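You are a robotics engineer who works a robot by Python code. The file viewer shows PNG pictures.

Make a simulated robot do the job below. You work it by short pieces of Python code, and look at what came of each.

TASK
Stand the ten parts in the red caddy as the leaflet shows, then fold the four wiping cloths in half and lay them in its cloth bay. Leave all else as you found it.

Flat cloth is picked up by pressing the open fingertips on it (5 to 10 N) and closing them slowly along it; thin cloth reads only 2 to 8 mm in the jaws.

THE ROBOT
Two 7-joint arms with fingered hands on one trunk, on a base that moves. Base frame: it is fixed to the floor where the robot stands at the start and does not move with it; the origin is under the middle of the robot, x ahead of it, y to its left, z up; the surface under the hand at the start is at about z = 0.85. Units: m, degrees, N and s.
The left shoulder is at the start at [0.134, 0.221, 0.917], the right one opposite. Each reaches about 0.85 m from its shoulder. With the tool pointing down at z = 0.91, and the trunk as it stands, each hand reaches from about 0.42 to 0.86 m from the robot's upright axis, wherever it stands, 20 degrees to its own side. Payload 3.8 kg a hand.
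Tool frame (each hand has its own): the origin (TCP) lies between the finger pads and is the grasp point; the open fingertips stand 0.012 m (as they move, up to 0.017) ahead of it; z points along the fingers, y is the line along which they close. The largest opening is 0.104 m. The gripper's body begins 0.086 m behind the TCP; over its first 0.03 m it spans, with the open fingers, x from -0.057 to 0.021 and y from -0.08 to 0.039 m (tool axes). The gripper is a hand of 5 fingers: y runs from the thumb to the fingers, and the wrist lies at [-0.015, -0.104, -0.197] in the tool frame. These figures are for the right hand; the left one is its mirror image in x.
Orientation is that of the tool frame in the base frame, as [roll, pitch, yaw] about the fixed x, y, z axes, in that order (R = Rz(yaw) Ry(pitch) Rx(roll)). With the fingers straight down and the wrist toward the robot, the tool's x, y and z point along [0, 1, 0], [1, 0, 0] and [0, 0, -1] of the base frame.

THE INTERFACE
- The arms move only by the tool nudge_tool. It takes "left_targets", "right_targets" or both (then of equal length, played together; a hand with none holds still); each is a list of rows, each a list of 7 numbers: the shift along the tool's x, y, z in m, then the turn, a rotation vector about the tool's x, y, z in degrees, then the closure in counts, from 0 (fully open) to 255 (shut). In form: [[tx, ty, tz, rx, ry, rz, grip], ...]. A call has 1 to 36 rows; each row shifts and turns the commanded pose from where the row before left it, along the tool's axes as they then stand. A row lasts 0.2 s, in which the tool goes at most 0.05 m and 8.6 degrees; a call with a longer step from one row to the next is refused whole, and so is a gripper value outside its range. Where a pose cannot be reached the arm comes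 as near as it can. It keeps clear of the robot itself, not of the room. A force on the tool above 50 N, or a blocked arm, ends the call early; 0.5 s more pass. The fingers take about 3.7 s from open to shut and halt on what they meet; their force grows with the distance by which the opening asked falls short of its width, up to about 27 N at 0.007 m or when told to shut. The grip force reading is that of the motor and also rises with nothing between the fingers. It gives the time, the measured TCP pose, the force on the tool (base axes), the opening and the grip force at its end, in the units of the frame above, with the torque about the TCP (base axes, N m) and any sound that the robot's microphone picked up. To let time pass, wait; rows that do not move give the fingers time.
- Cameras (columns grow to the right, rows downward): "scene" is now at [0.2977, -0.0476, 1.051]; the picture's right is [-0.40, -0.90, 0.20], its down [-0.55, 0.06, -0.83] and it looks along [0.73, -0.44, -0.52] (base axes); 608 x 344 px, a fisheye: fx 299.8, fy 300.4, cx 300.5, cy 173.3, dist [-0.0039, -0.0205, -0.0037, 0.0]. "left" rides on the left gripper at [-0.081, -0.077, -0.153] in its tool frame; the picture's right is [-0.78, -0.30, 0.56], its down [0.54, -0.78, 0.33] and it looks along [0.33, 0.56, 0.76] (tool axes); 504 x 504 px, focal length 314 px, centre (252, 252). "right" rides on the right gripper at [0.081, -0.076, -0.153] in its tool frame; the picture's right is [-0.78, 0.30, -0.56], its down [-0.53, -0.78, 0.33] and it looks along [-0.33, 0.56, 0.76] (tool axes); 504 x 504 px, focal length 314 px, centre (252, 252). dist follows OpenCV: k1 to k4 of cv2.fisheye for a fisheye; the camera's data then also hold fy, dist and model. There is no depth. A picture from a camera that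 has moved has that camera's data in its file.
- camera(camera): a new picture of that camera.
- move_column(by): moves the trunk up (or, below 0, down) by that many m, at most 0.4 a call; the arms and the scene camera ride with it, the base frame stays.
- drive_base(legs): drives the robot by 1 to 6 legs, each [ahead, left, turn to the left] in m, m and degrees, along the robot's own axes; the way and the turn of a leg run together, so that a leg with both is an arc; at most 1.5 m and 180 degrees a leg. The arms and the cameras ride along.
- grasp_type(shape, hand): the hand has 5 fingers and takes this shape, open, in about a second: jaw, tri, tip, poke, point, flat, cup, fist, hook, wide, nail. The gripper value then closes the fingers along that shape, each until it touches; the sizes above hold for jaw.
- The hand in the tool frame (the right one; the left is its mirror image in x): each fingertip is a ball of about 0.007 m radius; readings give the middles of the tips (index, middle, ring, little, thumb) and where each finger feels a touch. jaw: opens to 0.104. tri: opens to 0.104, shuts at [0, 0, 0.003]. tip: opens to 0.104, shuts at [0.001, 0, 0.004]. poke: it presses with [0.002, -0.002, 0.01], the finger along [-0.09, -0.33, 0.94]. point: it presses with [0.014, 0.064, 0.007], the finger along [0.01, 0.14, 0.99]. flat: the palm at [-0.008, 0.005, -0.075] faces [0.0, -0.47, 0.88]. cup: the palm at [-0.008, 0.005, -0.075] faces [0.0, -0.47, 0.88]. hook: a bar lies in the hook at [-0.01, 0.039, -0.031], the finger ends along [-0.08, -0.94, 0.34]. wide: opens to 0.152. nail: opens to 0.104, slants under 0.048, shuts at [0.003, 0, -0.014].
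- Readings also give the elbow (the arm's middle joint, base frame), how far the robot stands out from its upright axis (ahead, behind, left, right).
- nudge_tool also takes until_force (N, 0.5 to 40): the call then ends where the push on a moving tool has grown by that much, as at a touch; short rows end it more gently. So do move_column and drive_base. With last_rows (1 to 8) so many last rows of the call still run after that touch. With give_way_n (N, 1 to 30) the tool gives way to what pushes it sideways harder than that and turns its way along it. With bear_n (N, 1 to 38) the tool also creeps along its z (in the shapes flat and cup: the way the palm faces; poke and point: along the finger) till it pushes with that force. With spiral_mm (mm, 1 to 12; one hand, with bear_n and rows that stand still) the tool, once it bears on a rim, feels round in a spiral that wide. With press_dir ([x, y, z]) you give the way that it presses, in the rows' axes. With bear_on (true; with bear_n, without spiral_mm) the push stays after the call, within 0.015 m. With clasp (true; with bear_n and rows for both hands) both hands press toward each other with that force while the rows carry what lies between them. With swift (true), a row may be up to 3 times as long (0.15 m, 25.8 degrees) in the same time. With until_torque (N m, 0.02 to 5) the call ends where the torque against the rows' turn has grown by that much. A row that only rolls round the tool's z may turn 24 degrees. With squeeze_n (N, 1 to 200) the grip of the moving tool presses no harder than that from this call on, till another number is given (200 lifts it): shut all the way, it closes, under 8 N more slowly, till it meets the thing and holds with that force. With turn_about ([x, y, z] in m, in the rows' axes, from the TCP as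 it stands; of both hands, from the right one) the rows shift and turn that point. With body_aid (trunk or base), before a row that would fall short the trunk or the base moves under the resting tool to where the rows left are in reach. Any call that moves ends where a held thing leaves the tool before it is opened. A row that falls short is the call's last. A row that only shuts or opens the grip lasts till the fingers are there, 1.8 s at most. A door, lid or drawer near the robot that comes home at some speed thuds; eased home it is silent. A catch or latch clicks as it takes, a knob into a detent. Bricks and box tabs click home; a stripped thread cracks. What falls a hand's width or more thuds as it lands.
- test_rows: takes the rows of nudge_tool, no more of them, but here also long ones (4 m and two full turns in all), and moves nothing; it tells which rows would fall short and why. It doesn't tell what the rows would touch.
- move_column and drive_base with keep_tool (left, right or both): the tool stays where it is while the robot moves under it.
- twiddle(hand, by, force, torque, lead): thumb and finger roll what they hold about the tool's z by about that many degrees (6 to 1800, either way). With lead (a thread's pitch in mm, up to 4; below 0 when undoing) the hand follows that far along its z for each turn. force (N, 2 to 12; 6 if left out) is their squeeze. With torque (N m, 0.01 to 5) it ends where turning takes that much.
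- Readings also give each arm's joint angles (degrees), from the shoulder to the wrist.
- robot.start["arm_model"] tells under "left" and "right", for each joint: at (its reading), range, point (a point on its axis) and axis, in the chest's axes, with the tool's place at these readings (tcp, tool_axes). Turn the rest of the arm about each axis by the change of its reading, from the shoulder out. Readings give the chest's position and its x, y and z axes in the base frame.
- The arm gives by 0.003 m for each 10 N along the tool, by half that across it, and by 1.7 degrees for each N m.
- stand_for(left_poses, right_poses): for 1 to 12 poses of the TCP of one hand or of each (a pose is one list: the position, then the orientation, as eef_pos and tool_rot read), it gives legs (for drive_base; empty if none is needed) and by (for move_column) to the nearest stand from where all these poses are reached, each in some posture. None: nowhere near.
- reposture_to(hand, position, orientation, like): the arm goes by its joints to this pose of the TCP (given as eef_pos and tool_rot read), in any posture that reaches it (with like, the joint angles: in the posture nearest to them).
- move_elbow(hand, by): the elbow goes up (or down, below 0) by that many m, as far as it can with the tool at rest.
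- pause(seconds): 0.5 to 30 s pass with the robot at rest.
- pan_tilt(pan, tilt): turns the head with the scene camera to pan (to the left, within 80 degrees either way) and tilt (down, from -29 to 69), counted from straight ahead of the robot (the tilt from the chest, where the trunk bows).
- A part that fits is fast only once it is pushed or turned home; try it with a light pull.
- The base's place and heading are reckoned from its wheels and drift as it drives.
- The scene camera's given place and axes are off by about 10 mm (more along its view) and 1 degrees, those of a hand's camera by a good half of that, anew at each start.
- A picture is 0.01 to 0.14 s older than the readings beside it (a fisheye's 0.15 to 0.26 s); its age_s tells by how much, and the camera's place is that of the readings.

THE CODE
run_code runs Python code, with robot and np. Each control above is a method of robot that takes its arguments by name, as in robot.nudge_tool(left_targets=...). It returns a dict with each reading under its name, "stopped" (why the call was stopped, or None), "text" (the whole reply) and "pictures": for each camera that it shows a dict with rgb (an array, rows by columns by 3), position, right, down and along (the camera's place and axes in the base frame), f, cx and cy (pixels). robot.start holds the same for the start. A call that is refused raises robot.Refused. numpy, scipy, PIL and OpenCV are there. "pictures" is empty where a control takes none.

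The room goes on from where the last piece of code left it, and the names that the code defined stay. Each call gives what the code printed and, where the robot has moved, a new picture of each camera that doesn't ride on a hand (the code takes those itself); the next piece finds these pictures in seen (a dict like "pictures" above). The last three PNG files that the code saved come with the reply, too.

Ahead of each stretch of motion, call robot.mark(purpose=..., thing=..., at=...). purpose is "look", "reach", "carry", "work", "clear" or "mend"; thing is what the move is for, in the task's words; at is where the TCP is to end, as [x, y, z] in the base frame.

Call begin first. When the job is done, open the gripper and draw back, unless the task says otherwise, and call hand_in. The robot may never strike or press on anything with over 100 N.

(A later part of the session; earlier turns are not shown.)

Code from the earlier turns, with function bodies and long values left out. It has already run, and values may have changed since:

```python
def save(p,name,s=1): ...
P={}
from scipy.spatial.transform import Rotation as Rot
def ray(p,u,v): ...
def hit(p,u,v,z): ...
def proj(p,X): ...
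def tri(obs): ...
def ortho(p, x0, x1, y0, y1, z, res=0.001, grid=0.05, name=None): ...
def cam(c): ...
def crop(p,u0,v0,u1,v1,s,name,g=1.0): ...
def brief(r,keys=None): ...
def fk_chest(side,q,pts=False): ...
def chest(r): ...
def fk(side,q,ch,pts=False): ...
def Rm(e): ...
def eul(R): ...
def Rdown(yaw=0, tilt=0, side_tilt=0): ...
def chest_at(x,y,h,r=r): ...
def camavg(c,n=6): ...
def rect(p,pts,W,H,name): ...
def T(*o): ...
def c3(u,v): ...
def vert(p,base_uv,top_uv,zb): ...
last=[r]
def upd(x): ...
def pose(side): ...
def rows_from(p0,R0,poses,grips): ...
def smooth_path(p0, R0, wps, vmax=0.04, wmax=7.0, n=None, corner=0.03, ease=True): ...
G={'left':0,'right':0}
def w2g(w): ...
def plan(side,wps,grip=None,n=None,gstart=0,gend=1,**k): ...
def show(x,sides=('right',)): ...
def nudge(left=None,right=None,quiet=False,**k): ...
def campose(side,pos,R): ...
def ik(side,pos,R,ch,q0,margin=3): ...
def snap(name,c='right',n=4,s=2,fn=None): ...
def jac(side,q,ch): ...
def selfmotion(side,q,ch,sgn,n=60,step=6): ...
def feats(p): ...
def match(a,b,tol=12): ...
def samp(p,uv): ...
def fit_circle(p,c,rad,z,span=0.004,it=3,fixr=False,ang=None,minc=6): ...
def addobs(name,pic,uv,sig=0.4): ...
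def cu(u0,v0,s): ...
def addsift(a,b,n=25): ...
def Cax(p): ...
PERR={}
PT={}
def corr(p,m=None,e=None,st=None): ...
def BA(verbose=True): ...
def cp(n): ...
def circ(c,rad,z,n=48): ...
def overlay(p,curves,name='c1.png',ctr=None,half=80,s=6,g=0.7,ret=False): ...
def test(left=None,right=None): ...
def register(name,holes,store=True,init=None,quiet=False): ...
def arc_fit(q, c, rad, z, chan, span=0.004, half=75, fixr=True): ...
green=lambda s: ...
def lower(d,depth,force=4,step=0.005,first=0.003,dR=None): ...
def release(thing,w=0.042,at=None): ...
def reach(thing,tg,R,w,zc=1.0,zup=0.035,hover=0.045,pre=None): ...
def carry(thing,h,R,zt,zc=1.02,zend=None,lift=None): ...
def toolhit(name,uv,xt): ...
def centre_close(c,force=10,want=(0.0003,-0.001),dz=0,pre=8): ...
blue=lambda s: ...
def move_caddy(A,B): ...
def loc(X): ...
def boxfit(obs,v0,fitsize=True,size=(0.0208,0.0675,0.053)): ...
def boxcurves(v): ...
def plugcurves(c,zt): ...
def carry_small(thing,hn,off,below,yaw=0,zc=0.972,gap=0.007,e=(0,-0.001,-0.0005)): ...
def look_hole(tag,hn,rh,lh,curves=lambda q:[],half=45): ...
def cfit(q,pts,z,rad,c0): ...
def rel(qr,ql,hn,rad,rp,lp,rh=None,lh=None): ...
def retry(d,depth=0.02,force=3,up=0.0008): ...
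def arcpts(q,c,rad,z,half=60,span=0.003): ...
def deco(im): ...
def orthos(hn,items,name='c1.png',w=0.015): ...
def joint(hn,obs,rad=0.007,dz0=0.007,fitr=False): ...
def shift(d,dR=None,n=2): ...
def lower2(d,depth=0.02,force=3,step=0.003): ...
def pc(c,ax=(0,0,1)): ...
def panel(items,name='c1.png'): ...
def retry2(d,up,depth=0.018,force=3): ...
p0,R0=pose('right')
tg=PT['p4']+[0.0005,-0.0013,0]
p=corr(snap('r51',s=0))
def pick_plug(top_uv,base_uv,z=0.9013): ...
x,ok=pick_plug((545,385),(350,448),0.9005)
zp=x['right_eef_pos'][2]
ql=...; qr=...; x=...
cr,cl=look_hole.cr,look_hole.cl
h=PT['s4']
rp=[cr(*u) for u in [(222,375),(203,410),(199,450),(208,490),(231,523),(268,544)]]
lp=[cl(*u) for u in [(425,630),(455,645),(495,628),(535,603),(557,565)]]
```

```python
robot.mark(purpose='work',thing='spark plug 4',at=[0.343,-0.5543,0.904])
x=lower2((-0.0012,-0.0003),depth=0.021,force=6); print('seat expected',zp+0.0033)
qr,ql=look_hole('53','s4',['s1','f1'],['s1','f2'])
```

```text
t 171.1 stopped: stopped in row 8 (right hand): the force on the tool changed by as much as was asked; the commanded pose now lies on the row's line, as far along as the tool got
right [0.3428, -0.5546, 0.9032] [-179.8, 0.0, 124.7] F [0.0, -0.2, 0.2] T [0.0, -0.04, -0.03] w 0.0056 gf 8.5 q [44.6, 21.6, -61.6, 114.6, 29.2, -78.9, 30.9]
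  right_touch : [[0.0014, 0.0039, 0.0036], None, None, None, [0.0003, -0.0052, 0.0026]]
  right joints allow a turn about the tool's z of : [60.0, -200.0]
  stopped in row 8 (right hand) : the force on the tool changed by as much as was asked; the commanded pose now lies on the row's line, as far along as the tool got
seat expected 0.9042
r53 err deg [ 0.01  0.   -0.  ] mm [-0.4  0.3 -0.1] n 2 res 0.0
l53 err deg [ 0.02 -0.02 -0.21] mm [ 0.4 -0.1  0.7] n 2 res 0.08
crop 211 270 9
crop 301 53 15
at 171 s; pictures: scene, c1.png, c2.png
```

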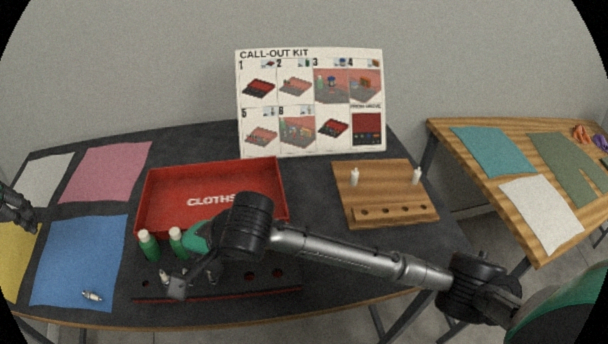

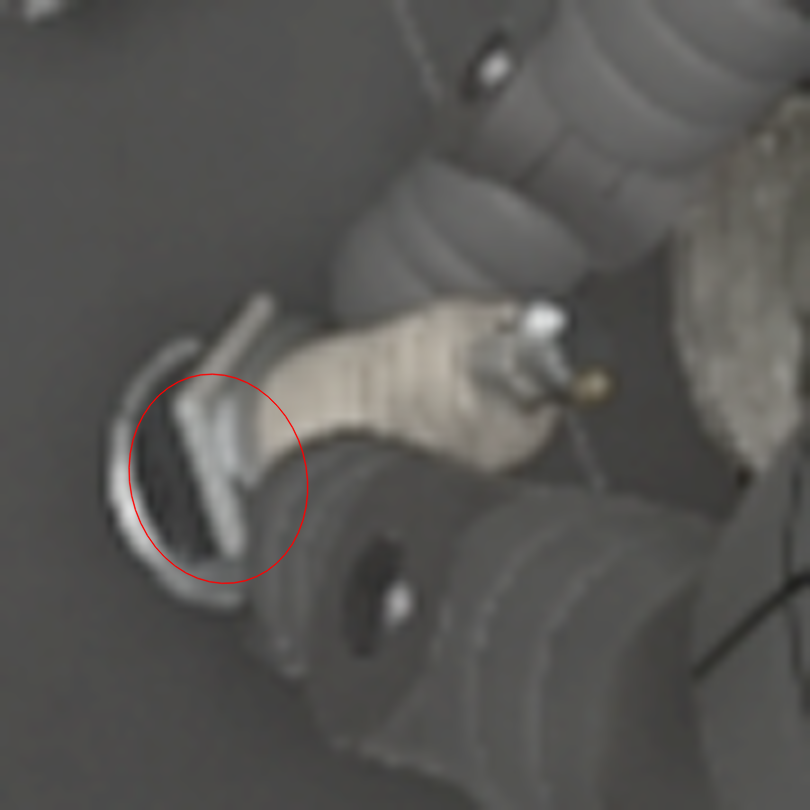

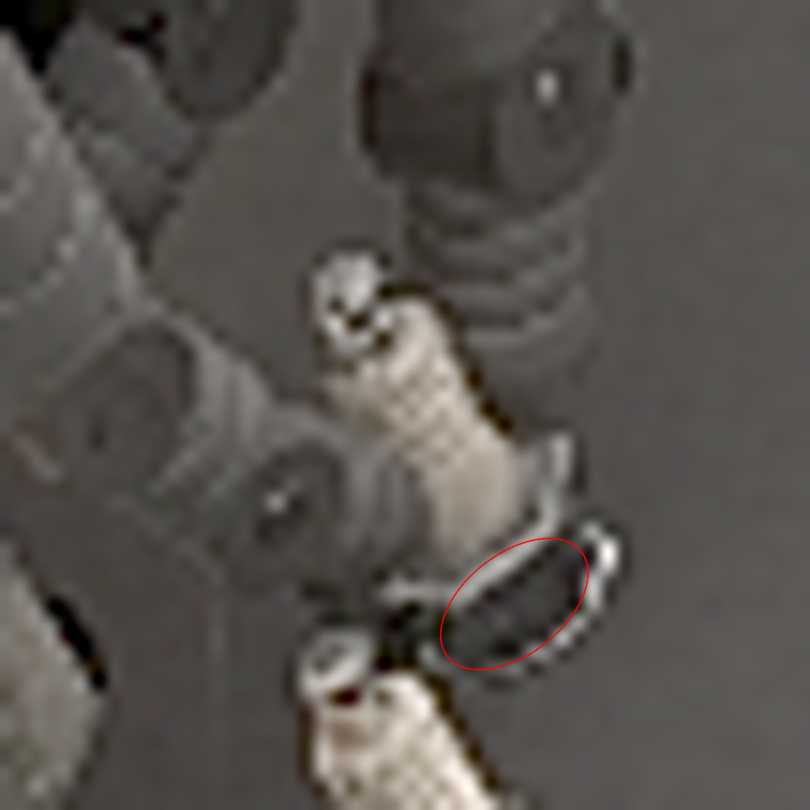

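```python
def Rlean(yaw,lean):
    # lean>0: wrist leans toward tool +x
    return Rdown(yaw)@Rot.from_rotvec([0,np.radians(-lean),0]).as_matrix()
print(Rlean(0,30)[:,2])
ch=chest(last[0]); q=last[0]['right_joint angles']
pp=np.array([0.3548,-0.287,0.8605]); al=38; Rp=Rlean(-21.6,-al); tp=pp-Rp@[0.0005,0,0.0035]
print(tp,ik('right',tp,Rp,ch,[70,-10,-80,85,30,-90,80]))
for yaw in (40,55,70,85):
    R=Rlean(yaw,90-al); o=ik('right',PT['s1']+[0,0,0.04],R,ch,[50,10,-70,100,30,-80,0]); print(yaw,o,fk('right',o[0],ch,True)[2][[3,5]].round(3).tolist())
p0,R0=pose('right')
w1=[(p0+[0,0,0.05],R0),(p0+[-0.005,0.04,0.075],Rlean(28,-4)),(tp+[0,-0.03,0.10],Rlean(-16,-30)),(tp+[0,0,0.05],Rp),(tp+[0,0,0.008],Rp)]
r1=plan('right',w1,corner=0.02); print(len(r1)); test(right=r1)
ps=smooth_path(tp+[0,0,0.008],Rp,[(tp+[0,0,0.08],Rp),(PT['s1']+[-0.01,0.03,0.1],Rlean(65,45)),(PT['s1']+[0,0,0.04],Rlean(70,52))],n=12,ease=False)
test(right=plan('right',w1,corner=0.02,n=14)+rows_from(tp+[0,0,0.008],Rp,ps,[255]*12))
```

```text
[-0.    -0.5   -0.866]
[ 0.3539 -0.2894  0.863 ] (array([ 51.8363, -19.8453, -89.7727,  69.4155,  -1.22  , -71.1367, 126.8449]), np.float64(5.0240162157607385e-08), np.float64(3.40095869431931e-05))
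40 (array([ 57.2111, -19.3915, -91.2098,  77.5948,  -7.4907, -97.381 ,  25.5953]), np.float64(6.80055381125387e-08), np.float64(2.6180555748138806e-05)) [[0.164, -0.702, 1.049], [0.186, -0.373, 1.05]]
55 (array([ 55.8167,  -9.8194, -90.2552,  90.2372,  -8.235 , -87.2626,  16.6623]), np.float64(3.2391099722879454e-08), np.float64(1.904516105833789e-05)) [[0.169, -0.749, 1.034], [0.18, -0.42, 1.05]]
70 (array([ 54.1502,  -0.8104, -87.9004,  99.304 ,  -5.9646, -74.2857,   6.092 ]), np.float64(2.918030488030253e-08), np.float64(2.2213454904398034e-05)) [[0.167, -0.794, 1.023], [0.187, -0.466, 1.05]]
85 (array([ 53.1283,   7.1542, -84.6894, 104.6391,   1.6452, -59.6934,  -7.0984]), np.float64(3.0029105227818644e-08), np.float64(2.3836489514082742e-05)) [[0.162, -0.834, 1.019], [0.205, -0.509, 1.05]]
17
TEST: every row is in reach
TEST: every row is in reach
at 171 s; pictures: scene
```

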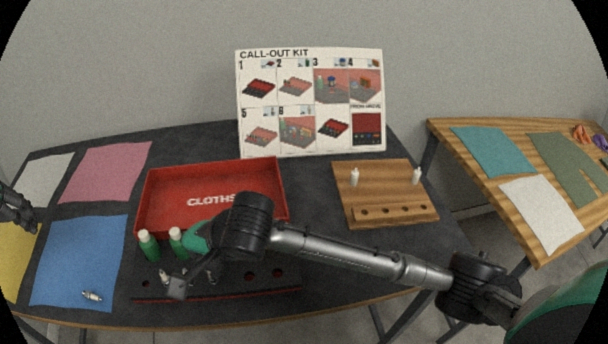

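```python
x=release('spark plug 4',0.022)
p0,R0=pose('right')
w1=[(p0+[0,0,0.05],R0),(p0+[-0.005,0.04,0.075],Rlean(28,-4)),(tp+[0,-0.03,0.105],Rlean(-16,-30)),(tp+[0,0,0.05],Rp),(tp+[0,0,0.012],Rp)]
robot.mark(purpose='mend',thing='fallen spark plug',at=tp.tolist())
x=nudge(right=plan('right',w1,corner=0.02,grip=w2g(0.028),gstart=0.3)); print(x['right_fingertips'])
p=corr(snap('r54',s=2),None,PERR['r35']); snap('l54','left',s=0); PERR['l54']=PERR['l35']; ql=cp('l54')
tips=p['tcp']+p['tips']@p['R'].T
axl=np.array([[0.3471,-0.307,0.8605],[0.3668,-0.2572,0.8605]])
overlay(p,[axl,[pp],[tips[0]],[tips[4]],[(tips[0]+tips[4])/2-[0,0,0.012]]],half=70,s=6)
overlay(ql,[axl,[pp],[tips[0]],[tips[4]]],'c2.png',ctr=proj(ql,pp),half=50,s=8)
```

```text
t 176.8 stopped: None
right [0.3535, -0.2887, 0.8739] [179.7, -37.9, 68.9] F [0.0, 0.0, 0.2] T [-0.04, 0.02, -0.01] w 0.0255 gf 0.0 q [54.5, -19.8, -90.9, 70.9, 1.4, -72.5, 127.6]
  right joints allow a turn about the tool's z of : [0.0, -160.0]
[[0.0001, 0.021, 0.0041], [-0.0075, -0.0047, -0.0474], [-0.0253, -0.0064, -0.0563], [-0.036, -0.0077, -0.0621], [0.0, -0.0215, 0.0031]]
crop 186 242 6
crop 304 216 8
at 177 s; pictures: scene, right.png, c1.png, c2.png
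```

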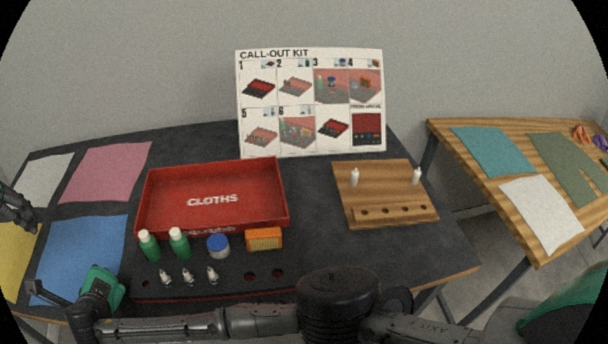

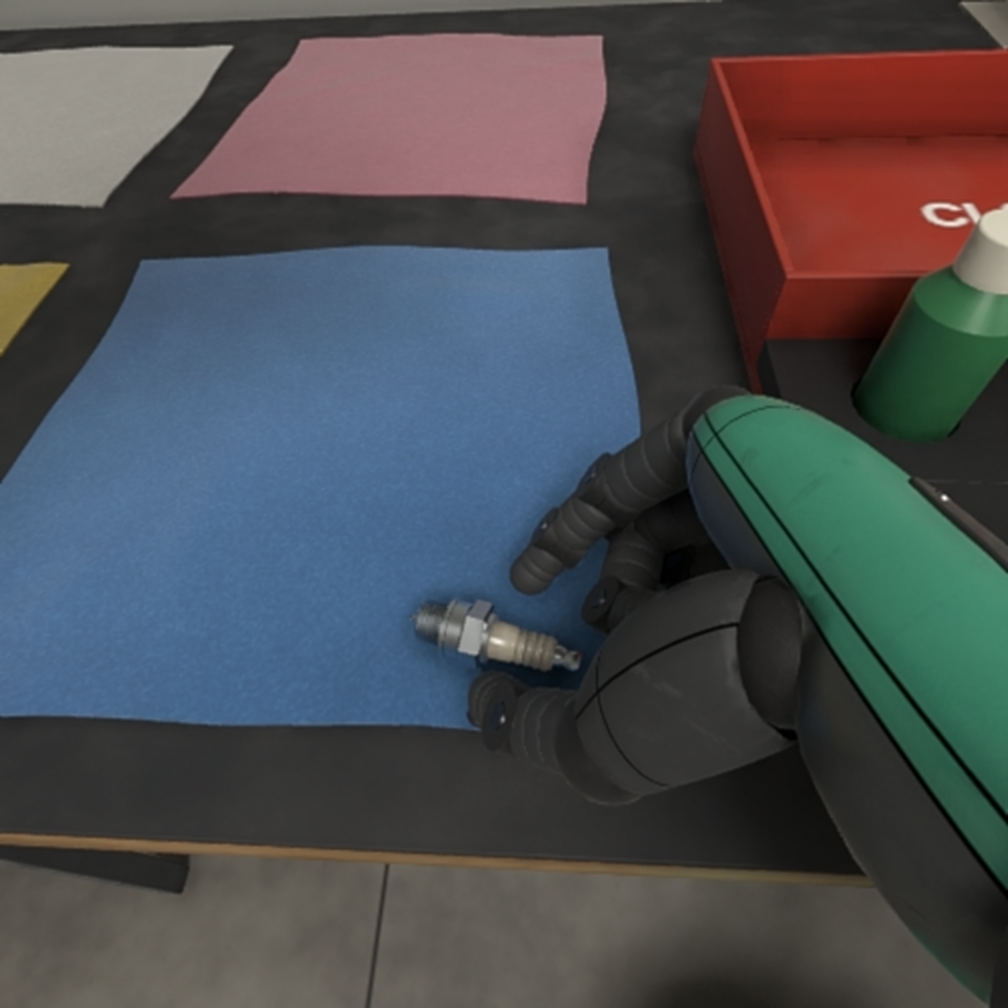

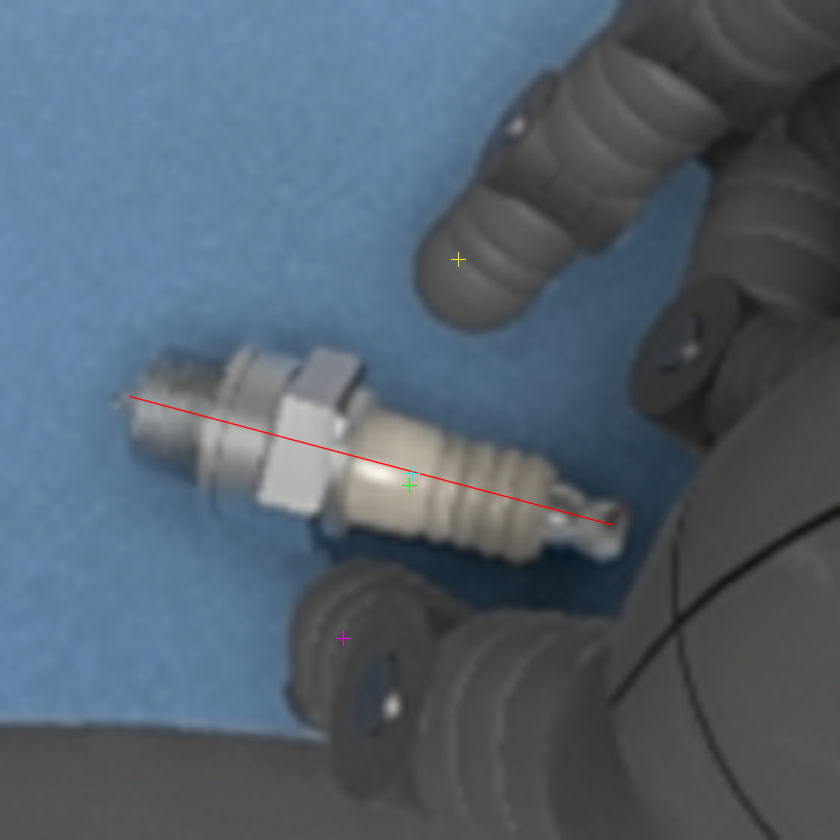

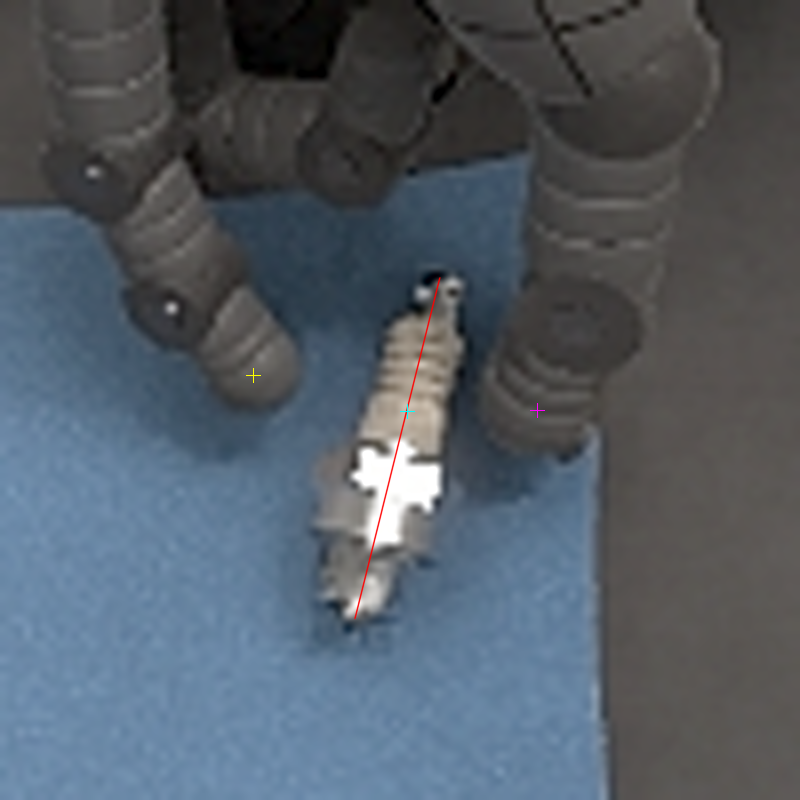

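```python
p0,R0=pose('right'); ax=np.array([np.cos(np.radians(68.4)),np.sin(np.radians(68.4)),0]); yy=R0[:,1]
mid=(tips[0]+tips[4])/2+PERR['r35'][3:]; d=(pp-ax*0.0012)-mid; print(d)
ps=[(p0+d*[1,1,k],R0) for k in (0.3,0.65,1)]
x=nudge(right=rows_from(p0,R0,ps,[G['right']]*3),until_force=2)
if not x['stopped']:
    x=nudge(right=[[0,0,0,0,0,0,255],[0,0,0,0,0,0,255]],squeeze_n=7); print(x['right_fingertips'])
p=corr(snap('r55',s=0),None,PERR['r35']); snap('l55','left',s=0); PERR['l55']=PERR['l35']; ql=cp('l55')
overlay(p,[axl],half=70,s=6); overlay(ql,[axl],'c2.png',ctr=proj(ql,pp),half=50,s=8)
```

```text
[ 0.      0.0001 -0.0099]
t 177.9 stopped: None
right [0.3539, -0.2888, 0.8647] [179.7, -37.9, 68.9] F [0.0, 0.1, 0.1] T [-0.03, 0.0, -0.02] w 0.0255 gf 0.2 q [55.6, -19.9, -93.0, 69.7, 2.5, -71.3, 129.8]
  right joints allow a turn about the tool's z of : [0.0, -160.0]
t 179.6 stopped: None
right [0.3538, -0.289, 0.8645] [179.7, -37.9, 68.9] F [0.1, 0.0, 0.1] T [-0.03, 0.01, -0.01] w 0.0042 gf 6.9 q [55.5, -19.9, -93.0, 69.7, 2.5, -71.3, 129.7]
  left_mean force : [-0.22, -0.02, -0.07]
  right_mean force : [-0.01, 0.03, 0.19]
  right_touch : [[0.0009, 0.0041, 0.0052], None, None, None, [0.0003, -0.0042, 0.005]]
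  right joints allow a turn about the tool's z of : [0.0, -160.0]
[[0.0019, 0.0082, 0.0043], [-0.0079, -0.0034, -0.0529], [-0.0249, -0.0075, -0.0616], [-0.0367, -0.0086, -0.0658], [0.0009, -0.0108, 0.0027]]
crop 186 242 6
crop 304 216 8
at 180 s; pictures: scene, c1.png, c2.png
```

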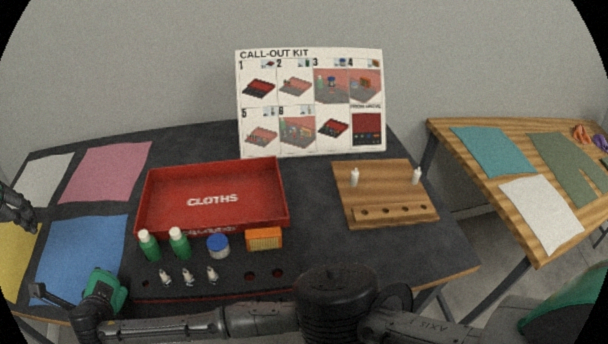

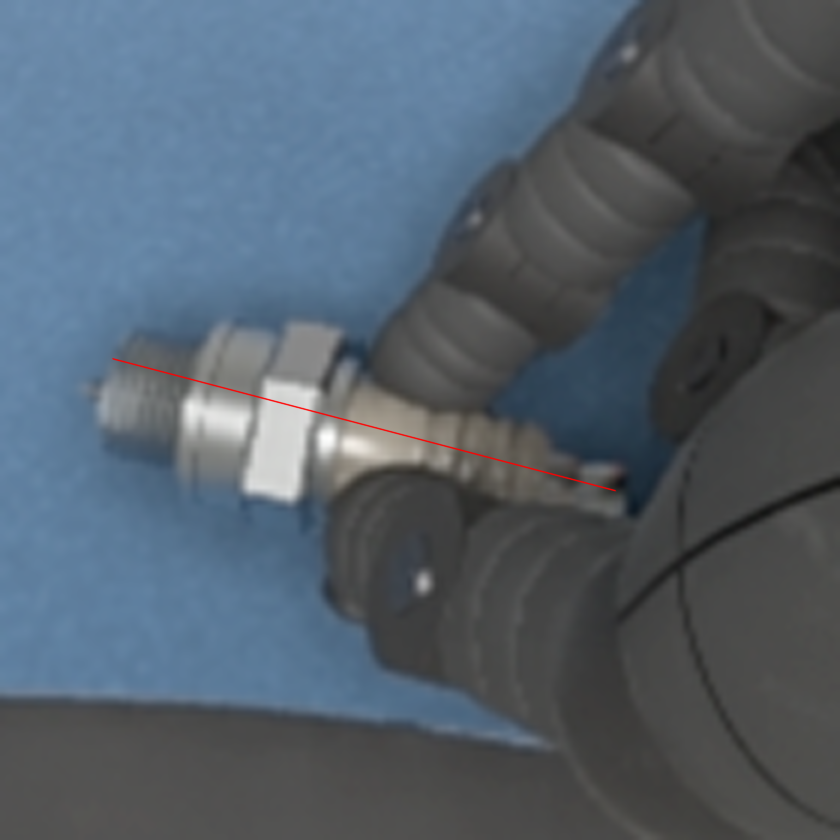

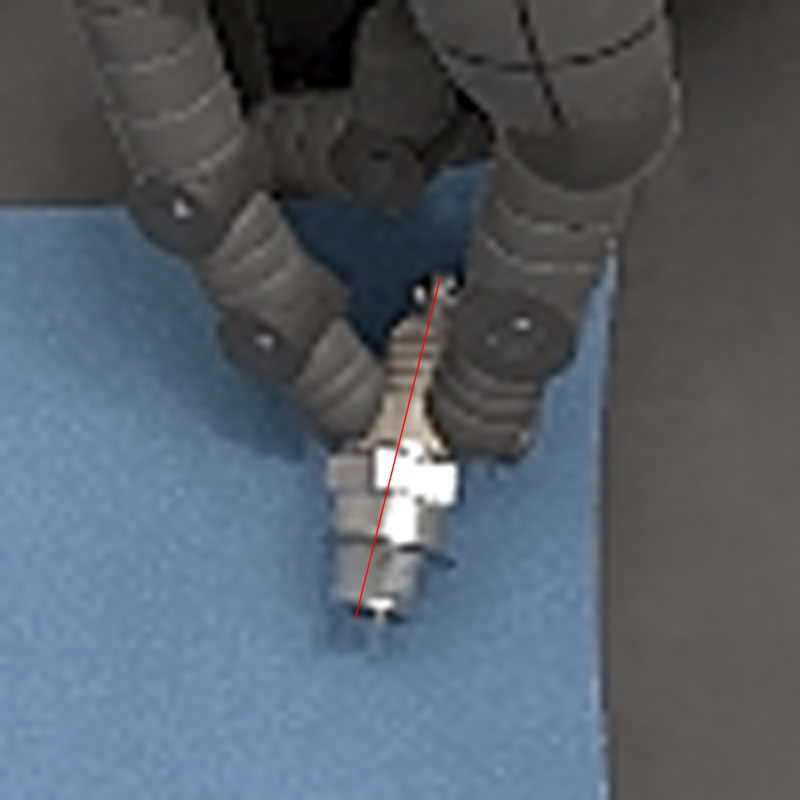

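```python
p0,R0=pose('right'); robot.mark(purpose='mend',thing='fallen spark plug',at=[0.36,-0.418,0.905])
x=nudge(right=plan('right',[(p0+[0,0,0.04],R0)],n=4))
p=corr(snap('r56',s=0),None,PERR['r35']); snap('l56','left',s=0); PERR['l56']=PERR['l35']; ql=cp('l56')
overlay(p,[],half=70,s=7); cr=overlay.cu; overlay(ql,[],'c2.png',ctr=proj(ql,p['tcp']+[0,0.01,0]),half=40,s=12); cl=overlay.cu
```

```text
t 180.8 stopped: None
right [0.3533, -0.289, 0.9045] [179.8, -37.8, 68.8] F [-0.1, 0.1, -0.6] T [-0.03, -0.03, -0.03] w 0.0034 gf 7.3 q [57.6, -19.5, -89.3, 74.6, 4.4, -76.0, 126.4]
  right_touch : [[0.0012, 0.0047, 0.0048], None, None, None, [0.0001, -0.0047, 0.0055]]
  right joints allow a turn about the tool's z of : [0.0, -170.0]
crop 186 243 7
crop 303 221 12
at 181 s; pictures: scene, c1.png, c2.png
```

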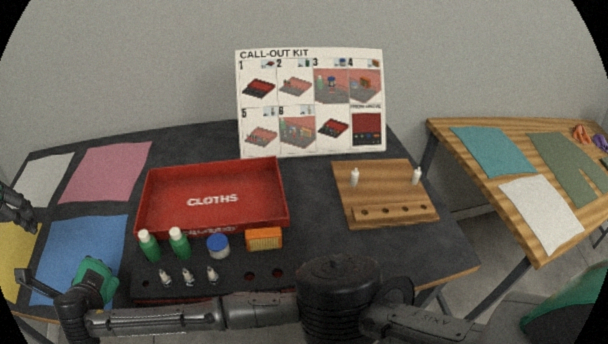

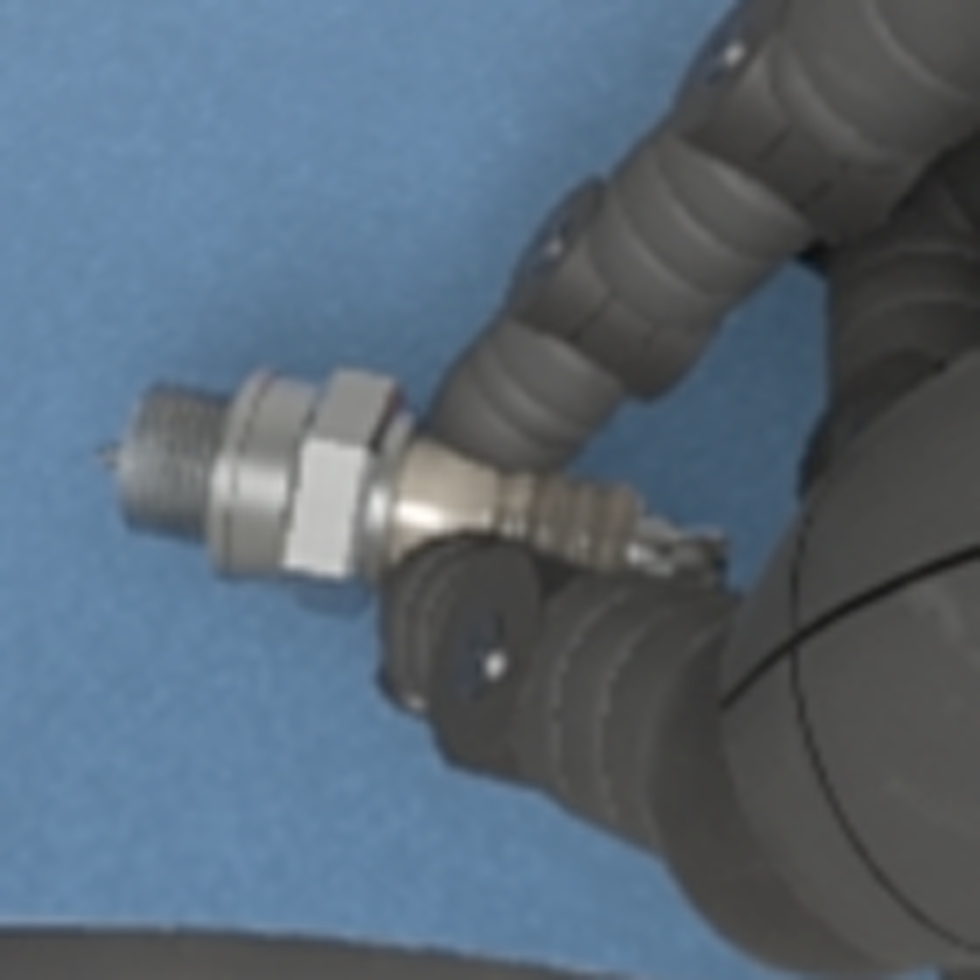

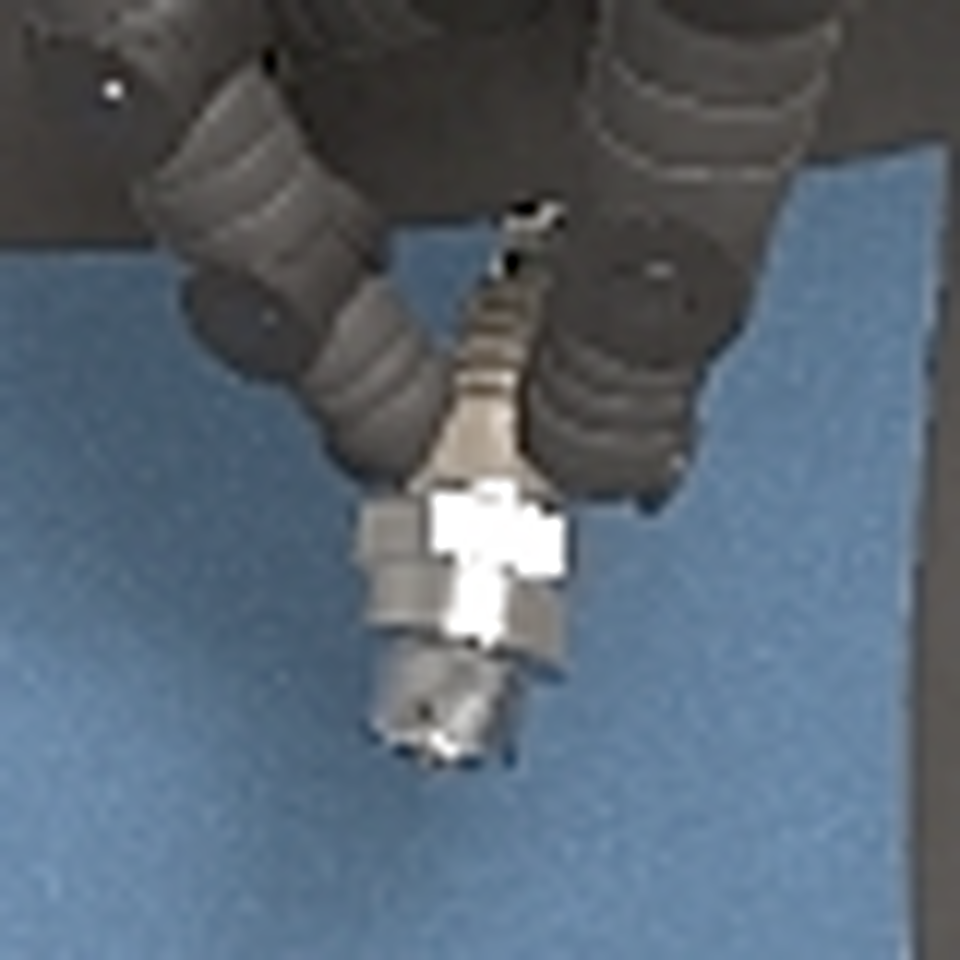

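```python
A_,e1=tri([(p,*cr(138,461)),(ql,*cl(438,765))]); B_,e2=tri([(p,*cr(720,562)),(ql,*cl(532,205))]); print(A_,e1,B_,e2,np.linalg.norm(A_-B_))
t0=p['tcp']+PERR['r35'][3:]; tipT=p['R'].T@(A_-t0); topT=p['R'].T@(B_-t0); dT=(tipT-topT)/np.linalg.norm(tipT-topT); print(tipT,topT,dT,np.degrees(np.arctan2(dT[2],dT[0])))
def Rup(yaw,dT):
    R=Rlean(yaw,52); w=R@dT; a=np.cross(w,[0,0,-1]); return Rot.from_rotvec(a/np.linalg.norm(a)*np.arcsin(np.linalg.norm(a))).as_matrix()@R
# left-camera sight line clearance for options
pts={'DIP':((0.001,0.018,-0.012),0.009),'PIP':((0.002,0.029,-0.034),0.010),'prox':((0.005,0.024,-0.058),0.011),'MCP':((0.008,0.019,-0.082),0.014),'midPIP':((-0.009,0.02,-0.032),0.01),'thIP':((0,-0.026,-0.022),0.011),'thMCP':((0.005,-0.04,-0.06),0.018),'palm':((0.0,-0.01,-0.1),0.025)}
for camp in [cp('l35')['position'],np.array([0.45,-0.19,1.17]),np.array([0.50,-0.2,1.15])]:
  for yaw in (50,60,70,80):
    R=Rup(yaw,dT); t=PT['s1']+[0,0,0.006]-R@tipT; u=camp-PT['s1']; u/=np.linalg.norm(u)
    print(camp.round(2),yaw,{k:round(float(np.linalg.norm(np.cross(t+R@v-PT['s1'],u))-r_)*1000) for k,(v,r_) in pts.items()},'thumb-plug2',round(np.linalg.norm((t+R@pts['thIP'][0]-PT['s2'])[:2])*1000))
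```

```text
[ 0.3639 -0.2573  0.897 ] [array([ 0.1, -0.5]), array([0.3, 0. ])] [ 0.3473 -0.3072  0.9011] [array([ 0.1, -0.4]), array([0.2, 0. ])] 0.052750950140745774
[ 0.0234 -0.0026  0.0267] [-0.0156  0.0002 -0.0086] [ 0.7401 -0.0519  0.6705] 42.17664528692885
[ 0.26 -0.15  1.22] 50 {'DIP': 9, 'PIP': 4, 'prox': -2, 'MCP': 6, 'midPIP': 14, 'thIP': 34, 'thMCP': 50, 'palm': 29} thumb-plug2 47
[ 0.26 -0.15  1.22] 60 {'DIP': 7, 'PIP': 0, 'prox': 6, 'MCP': 18, 'midPIP': 13, 'thIP': 38, 'thMCP': 57, 'palm': 41} thumb-plug2 41
[ 0.26 -0.15  1.22] 70 {'DIP': 5, 'PIP': 0, 'prox': 15, 'MCP': 30, 'midPIP': 14, 'thIP': 41, 'thMCP': 63, 'palm': 52} thumb-plug2 35
[ 0.26 -0.15  1.22] 80 {'DIP': 6, 'PIP': 6, 'prox': 24, 'MCP': 41, 'midPIP': 16, 'thIP': 43, 'thMCP': 68, 'palm': 62} thumb-plug2 30
[ 0.45 -0.19  1.17] 50 {'DIP': 8, 'PIP': 14, 'prox': 35, 'MCP': 54, 'midPIP': 20, 'thIP': 45, 'thMCP': 73, 'palm': 73} thumb-plug2 47
[ 0.45 -0.19  1.17] 60 {'DIP': 11, 'PIP': 21, 'prox': 43, 'MCP': 63, 'midPIP': 24, 'thIP': 47, 'thMCP': 76, 'palm': 81} thumb-plug2 41
[ 0.45 -0.19  1.17] 70 {'DIP': 14, 'PIP': 27, 'prox': 50, 'MCP': 71, 'midPIP': 28, 'thIP': 48, 'thMCP': 78, 'palm': 87} thumb-plug2 35
[ 0.45 -0.19  1.17] 80 {'DIP': 17, 'PIP': 33, 'prox': 56, 'MCP': 78, 'midPIP': 32, 'thIP': 49, 'thMCP': 79, 'palm': 92} thumb-plug2 30
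[ 0.5  -0.2   1.15] 50 {'DIP': 14, 'PIP': 24, 'prox': 46, 'MCP': 67, 'midPIP': 28, 'thIP': 48, 'thMCP': 78, 'palm': 85} thumb-plug2 47
[ 0.5  -0.2   1.15] 60 {'DIP': 17, 'PIP': 30, 'prox': 53, 'MCP': 74, 'midPIP': 32, 'thIP': 49, 'thMCP': 80, 'palm': 91} thumb-plug2 41
[ 0.5  -0.2   1.15] 70 {'DIP': 20, 'PIP': 36, 'prox': 60, 'MCP': 81, 'midPIP': 36, 'thIP': 50, 'thMCP': 81, 'palm': 96} thumb-plug2 35
[ 0.5  -0.2   1.15] 80 {'DIP': 23, 'PIP': 42, 'prox': 65, 'MCP': 87, 'midPIP': 40, 'thIP': 50, 'thMCP': 82, 'palm': 99} thumb-plug2 30
at 181 s; pictures: none, as the robot has not moved
```

```python
import inspect
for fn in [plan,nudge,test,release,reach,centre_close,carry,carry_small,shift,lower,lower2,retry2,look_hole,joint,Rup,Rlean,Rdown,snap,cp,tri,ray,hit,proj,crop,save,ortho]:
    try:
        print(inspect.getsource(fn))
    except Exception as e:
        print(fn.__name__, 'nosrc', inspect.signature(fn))
print(PT); print(tipT,topT,dT); print(pose('right'),pose('left'))
```

```text
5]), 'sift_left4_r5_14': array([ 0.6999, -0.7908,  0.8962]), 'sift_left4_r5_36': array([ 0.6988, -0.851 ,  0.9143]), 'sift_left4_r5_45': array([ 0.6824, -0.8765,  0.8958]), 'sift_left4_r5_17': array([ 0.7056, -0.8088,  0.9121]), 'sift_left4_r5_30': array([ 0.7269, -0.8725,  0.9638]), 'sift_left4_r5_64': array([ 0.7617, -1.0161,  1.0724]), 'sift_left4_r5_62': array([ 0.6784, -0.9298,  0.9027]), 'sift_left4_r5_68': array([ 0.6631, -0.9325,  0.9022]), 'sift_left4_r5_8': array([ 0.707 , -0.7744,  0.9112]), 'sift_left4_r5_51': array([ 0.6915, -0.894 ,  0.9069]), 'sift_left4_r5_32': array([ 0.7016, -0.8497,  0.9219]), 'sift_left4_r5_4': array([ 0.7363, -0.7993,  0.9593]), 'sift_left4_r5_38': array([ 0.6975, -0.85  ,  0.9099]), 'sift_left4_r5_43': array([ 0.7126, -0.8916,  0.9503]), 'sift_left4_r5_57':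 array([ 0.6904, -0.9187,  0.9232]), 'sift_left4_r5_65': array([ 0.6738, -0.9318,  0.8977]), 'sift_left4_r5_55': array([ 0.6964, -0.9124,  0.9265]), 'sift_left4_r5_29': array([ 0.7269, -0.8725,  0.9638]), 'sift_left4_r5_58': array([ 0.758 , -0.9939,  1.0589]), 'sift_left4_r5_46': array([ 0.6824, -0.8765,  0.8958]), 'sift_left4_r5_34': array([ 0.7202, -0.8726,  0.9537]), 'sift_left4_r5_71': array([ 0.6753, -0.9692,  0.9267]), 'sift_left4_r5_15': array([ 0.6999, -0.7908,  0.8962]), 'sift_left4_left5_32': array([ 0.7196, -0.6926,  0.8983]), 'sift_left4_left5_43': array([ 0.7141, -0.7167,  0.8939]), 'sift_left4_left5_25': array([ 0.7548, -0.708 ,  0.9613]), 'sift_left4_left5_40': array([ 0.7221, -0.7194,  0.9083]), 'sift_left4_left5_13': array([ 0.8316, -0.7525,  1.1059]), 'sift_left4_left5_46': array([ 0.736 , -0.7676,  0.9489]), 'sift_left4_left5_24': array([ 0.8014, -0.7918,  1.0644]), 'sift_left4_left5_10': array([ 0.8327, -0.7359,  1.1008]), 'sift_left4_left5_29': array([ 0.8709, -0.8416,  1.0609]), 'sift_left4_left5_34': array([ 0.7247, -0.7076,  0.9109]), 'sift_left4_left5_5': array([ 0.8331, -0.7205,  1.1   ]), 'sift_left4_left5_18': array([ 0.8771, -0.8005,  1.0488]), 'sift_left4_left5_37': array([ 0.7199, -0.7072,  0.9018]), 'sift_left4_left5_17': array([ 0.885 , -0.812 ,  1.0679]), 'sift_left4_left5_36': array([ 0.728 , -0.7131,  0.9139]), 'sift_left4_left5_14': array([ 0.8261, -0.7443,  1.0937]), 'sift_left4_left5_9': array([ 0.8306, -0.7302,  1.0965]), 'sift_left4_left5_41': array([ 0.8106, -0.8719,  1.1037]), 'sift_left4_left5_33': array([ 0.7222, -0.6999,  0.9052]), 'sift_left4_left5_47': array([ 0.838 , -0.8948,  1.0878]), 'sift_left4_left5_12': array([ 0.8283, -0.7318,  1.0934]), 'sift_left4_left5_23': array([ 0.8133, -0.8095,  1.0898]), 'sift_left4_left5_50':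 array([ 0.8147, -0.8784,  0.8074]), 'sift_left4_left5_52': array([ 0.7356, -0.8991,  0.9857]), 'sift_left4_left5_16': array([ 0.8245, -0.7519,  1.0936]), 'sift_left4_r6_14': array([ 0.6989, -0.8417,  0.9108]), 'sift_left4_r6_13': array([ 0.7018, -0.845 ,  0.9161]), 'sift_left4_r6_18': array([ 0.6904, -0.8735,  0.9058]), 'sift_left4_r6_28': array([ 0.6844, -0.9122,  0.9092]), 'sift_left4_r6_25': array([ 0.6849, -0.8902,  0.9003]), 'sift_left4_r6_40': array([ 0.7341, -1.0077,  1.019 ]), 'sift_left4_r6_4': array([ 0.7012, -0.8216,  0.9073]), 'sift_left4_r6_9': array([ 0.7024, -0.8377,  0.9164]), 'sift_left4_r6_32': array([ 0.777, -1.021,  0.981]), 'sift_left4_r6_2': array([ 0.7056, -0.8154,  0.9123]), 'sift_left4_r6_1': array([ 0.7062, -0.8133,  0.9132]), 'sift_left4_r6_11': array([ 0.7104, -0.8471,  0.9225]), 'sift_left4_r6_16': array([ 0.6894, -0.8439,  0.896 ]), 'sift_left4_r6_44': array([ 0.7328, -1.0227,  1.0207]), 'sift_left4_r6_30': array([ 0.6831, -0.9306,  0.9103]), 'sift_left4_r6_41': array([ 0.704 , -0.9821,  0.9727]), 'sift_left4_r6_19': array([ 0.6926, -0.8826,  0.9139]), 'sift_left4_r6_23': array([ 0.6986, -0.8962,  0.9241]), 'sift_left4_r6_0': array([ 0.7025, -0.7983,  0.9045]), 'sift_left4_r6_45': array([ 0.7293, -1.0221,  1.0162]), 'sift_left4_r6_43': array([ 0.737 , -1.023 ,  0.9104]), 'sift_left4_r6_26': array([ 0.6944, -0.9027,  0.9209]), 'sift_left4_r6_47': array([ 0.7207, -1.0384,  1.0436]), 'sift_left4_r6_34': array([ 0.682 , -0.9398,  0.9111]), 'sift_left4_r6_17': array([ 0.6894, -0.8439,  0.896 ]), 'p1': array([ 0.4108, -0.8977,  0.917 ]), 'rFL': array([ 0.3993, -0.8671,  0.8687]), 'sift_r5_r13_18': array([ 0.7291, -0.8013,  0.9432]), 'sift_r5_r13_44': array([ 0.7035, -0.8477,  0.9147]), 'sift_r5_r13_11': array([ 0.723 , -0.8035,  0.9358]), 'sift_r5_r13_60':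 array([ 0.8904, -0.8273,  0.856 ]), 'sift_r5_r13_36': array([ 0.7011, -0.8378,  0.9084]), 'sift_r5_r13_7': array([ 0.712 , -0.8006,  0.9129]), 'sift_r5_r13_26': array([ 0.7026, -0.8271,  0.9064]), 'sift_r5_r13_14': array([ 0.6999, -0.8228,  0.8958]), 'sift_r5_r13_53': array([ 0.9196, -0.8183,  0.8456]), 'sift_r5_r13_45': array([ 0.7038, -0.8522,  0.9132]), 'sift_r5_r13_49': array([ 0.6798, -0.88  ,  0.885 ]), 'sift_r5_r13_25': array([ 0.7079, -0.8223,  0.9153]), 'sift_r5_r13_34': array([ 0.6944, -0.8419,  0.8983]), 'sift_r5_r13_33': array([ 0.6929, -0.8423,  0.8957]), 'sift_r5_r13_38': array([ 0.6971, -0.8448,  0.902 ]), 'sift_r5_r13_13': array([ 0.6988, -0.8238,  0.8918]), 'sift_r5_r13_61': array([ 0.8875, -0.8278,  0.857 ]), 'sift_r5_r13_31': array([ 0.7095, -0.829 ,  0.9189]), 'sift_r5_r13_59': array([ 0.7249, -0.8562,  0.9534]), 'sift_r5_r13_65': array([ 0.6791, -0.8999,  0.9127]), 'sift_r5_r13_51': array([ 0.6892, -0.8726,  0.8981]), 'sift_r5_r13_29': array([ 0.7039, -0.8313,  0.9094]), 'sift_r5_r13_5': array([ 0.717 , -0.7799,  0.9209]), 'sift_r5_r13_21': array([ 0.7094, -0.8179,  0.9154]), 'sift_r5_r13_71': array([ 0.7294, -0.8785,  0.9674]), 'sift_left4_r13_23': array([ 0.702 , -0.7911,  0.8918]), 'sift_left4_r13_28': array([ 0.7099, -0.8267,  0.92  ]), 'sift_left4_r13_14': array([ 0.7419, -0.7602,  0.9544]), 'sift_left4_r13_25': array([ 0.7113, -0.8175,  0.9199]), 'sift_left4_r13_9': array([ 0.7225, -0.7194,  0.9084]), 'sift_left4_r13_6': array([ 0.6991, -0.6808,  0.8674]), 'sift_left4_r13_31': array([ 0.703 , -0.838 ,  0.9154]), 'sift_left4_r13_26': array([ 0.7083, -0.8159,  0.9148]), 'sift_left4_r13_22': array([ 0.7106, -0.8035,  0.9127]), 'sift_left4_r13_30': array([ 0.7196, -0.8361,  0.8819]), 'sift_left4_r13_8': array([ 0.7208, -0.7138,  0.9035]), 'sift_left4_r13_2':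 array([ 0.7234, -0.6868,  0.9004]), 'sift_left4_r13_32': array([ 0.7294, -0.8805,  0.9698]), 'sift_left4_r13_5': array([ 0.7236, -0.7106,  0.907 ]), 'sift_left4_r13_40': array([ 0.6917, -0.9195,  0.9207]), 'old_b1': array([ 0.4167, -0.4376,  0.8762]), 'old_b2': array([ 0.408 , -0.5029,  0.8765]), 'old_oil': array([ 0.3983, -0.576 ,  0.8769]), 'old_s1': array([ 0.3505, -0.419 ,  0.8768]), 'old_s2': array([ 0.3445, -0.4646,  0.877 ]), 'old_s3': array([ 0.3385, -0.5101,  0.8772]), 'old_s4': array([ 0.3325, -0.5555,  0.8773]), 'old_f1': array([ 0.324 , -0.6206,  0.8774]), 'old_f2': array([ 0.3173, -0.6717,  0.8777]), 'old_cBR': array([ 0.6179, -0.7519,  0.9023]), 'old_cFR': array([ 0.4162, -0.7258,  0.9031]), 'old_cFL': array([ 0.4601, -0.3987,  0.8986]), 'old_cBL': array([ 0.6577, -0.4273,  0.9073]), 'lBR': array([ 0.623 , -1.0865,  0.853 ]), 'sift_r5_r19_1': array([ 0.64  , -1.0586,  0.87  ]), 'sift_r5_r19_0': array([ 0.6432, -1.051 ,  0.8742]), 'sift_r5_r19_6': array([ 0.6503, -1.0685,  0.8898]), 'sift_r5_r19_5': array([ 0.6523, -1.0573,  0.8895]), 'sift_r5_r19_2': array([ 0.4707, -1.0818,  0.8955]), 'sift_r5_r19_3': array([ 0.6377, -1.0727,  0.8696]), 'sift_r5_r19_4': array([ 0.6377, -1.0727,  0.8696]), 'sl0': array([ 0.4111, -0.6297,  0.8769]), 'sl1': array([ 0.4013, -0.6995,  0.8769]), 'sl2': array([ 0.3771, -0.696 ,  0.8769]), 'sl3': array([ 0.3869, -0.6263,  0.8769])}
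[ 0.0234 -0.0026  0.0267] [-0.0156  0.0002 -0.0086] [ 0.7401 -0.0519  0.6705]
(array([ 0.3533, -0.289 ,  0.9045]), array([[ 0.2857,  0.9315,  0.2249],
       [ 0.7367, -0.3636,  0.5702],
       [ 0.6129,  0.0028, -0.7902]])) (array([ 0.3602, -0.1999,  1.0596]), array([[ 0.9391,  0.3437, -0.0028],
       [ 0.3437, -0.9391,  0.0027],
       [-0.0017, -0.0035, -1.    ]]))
at 181 s; pictures: none, as the robot has not moved
```

```python
q=snap('rA',s=2); l=snap('lA','left',s=2); s_=snap('sA','scene',s=2)
p0,R0=pose('right'); print(p0+R0@tipT,p0+R0@topT); print(look_hole.er,look_hole.el)
print(last[0]['text'])
```

```text
[ 0.3636 -0.2556  0.8977] [ 0.3471 -0.3055  0.9018]
[ 0.0001  0.     -0.     -0.0004  0.0003 -0.0001] [ 0.0003 -0.0004 -0.0037  0.0004 -0.0001  0.0007]
clock: 180.8
left_eef_pos: [0.3602, -0.1999, 1.0596]
left_tool_rot: [-179.8, 0.1, 20.1]
left_ft_force: [-0.2, -0.1, -0.1]
left_torque: [0.01, -0.03, 0.02]
left_gripper_width: 0.1036
left_gripper_force: 0.1
left_shape: jaw
left_fingertips: [[-0.0063, 0.0582, 0.0032], [0.011, 0.0582, 0.0043], [0.0283, 0.0598, 0.0001], [0.0425, 0.0579, -0.0191], [0.0004, -0.0584, 0.0025]]
left_joint angles: [5.1, 67.6, 25.7, 100.3, 103.0, -98.4, -53.0]
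left_elbow: [0.043, -0.0939, 1.112]
right_eef_pos: [0.3533, -0.289, 0.9045]
right_tool_rot: [179.8, -37.8, 68.8]
right_ft_force: [-0.1, 0.1, -0.6]
right_torque: [-0.03, -0.03, -0.03]
right_gripper_width: 0.0034
right_gripper_force: 7.3
right_shape: tip
right_fingertips: [[0.0019, 0.0082, 0.0043], [-0.0081, -0.002, -0.059], [-0.026, -0.0046, -0.0654], [-0.0377, -0.0046, -0.0701], [0.0, -0.0105, 0.0023]]
right_touch: [[0.0012, 0.0047, 0.0048], -, -, -, [0.0001, -0.0047, 0.0055]]
right_joint angles: [57.6, -19.5, -89.3, 74.6, 4.4, -76.0, 126.4]
right_elbow: [0.166, -0.702, 1.0521]
right joints allow a turn about the tool's z of: [0.0, -170.0]
trunk travel left (down, up): [-0.285, 0.171]
robot x, y, heading: [-0.0698, -0.5816, -5.7]
stands out: [0.46, 0.32, 0.58, 0.33]
chest position: [-0.0748, -0.5802, 1.2135]
chest axes: [[0.9916, -0.1028, -0.0787], [0.1031, 0.9947, -0.0002], [0.0783, -0.0079, 0.9969]]
head pan, tilt: [-12.1, 36.0]
at 181 s; pictures: right.png, left.png, scene.png
```

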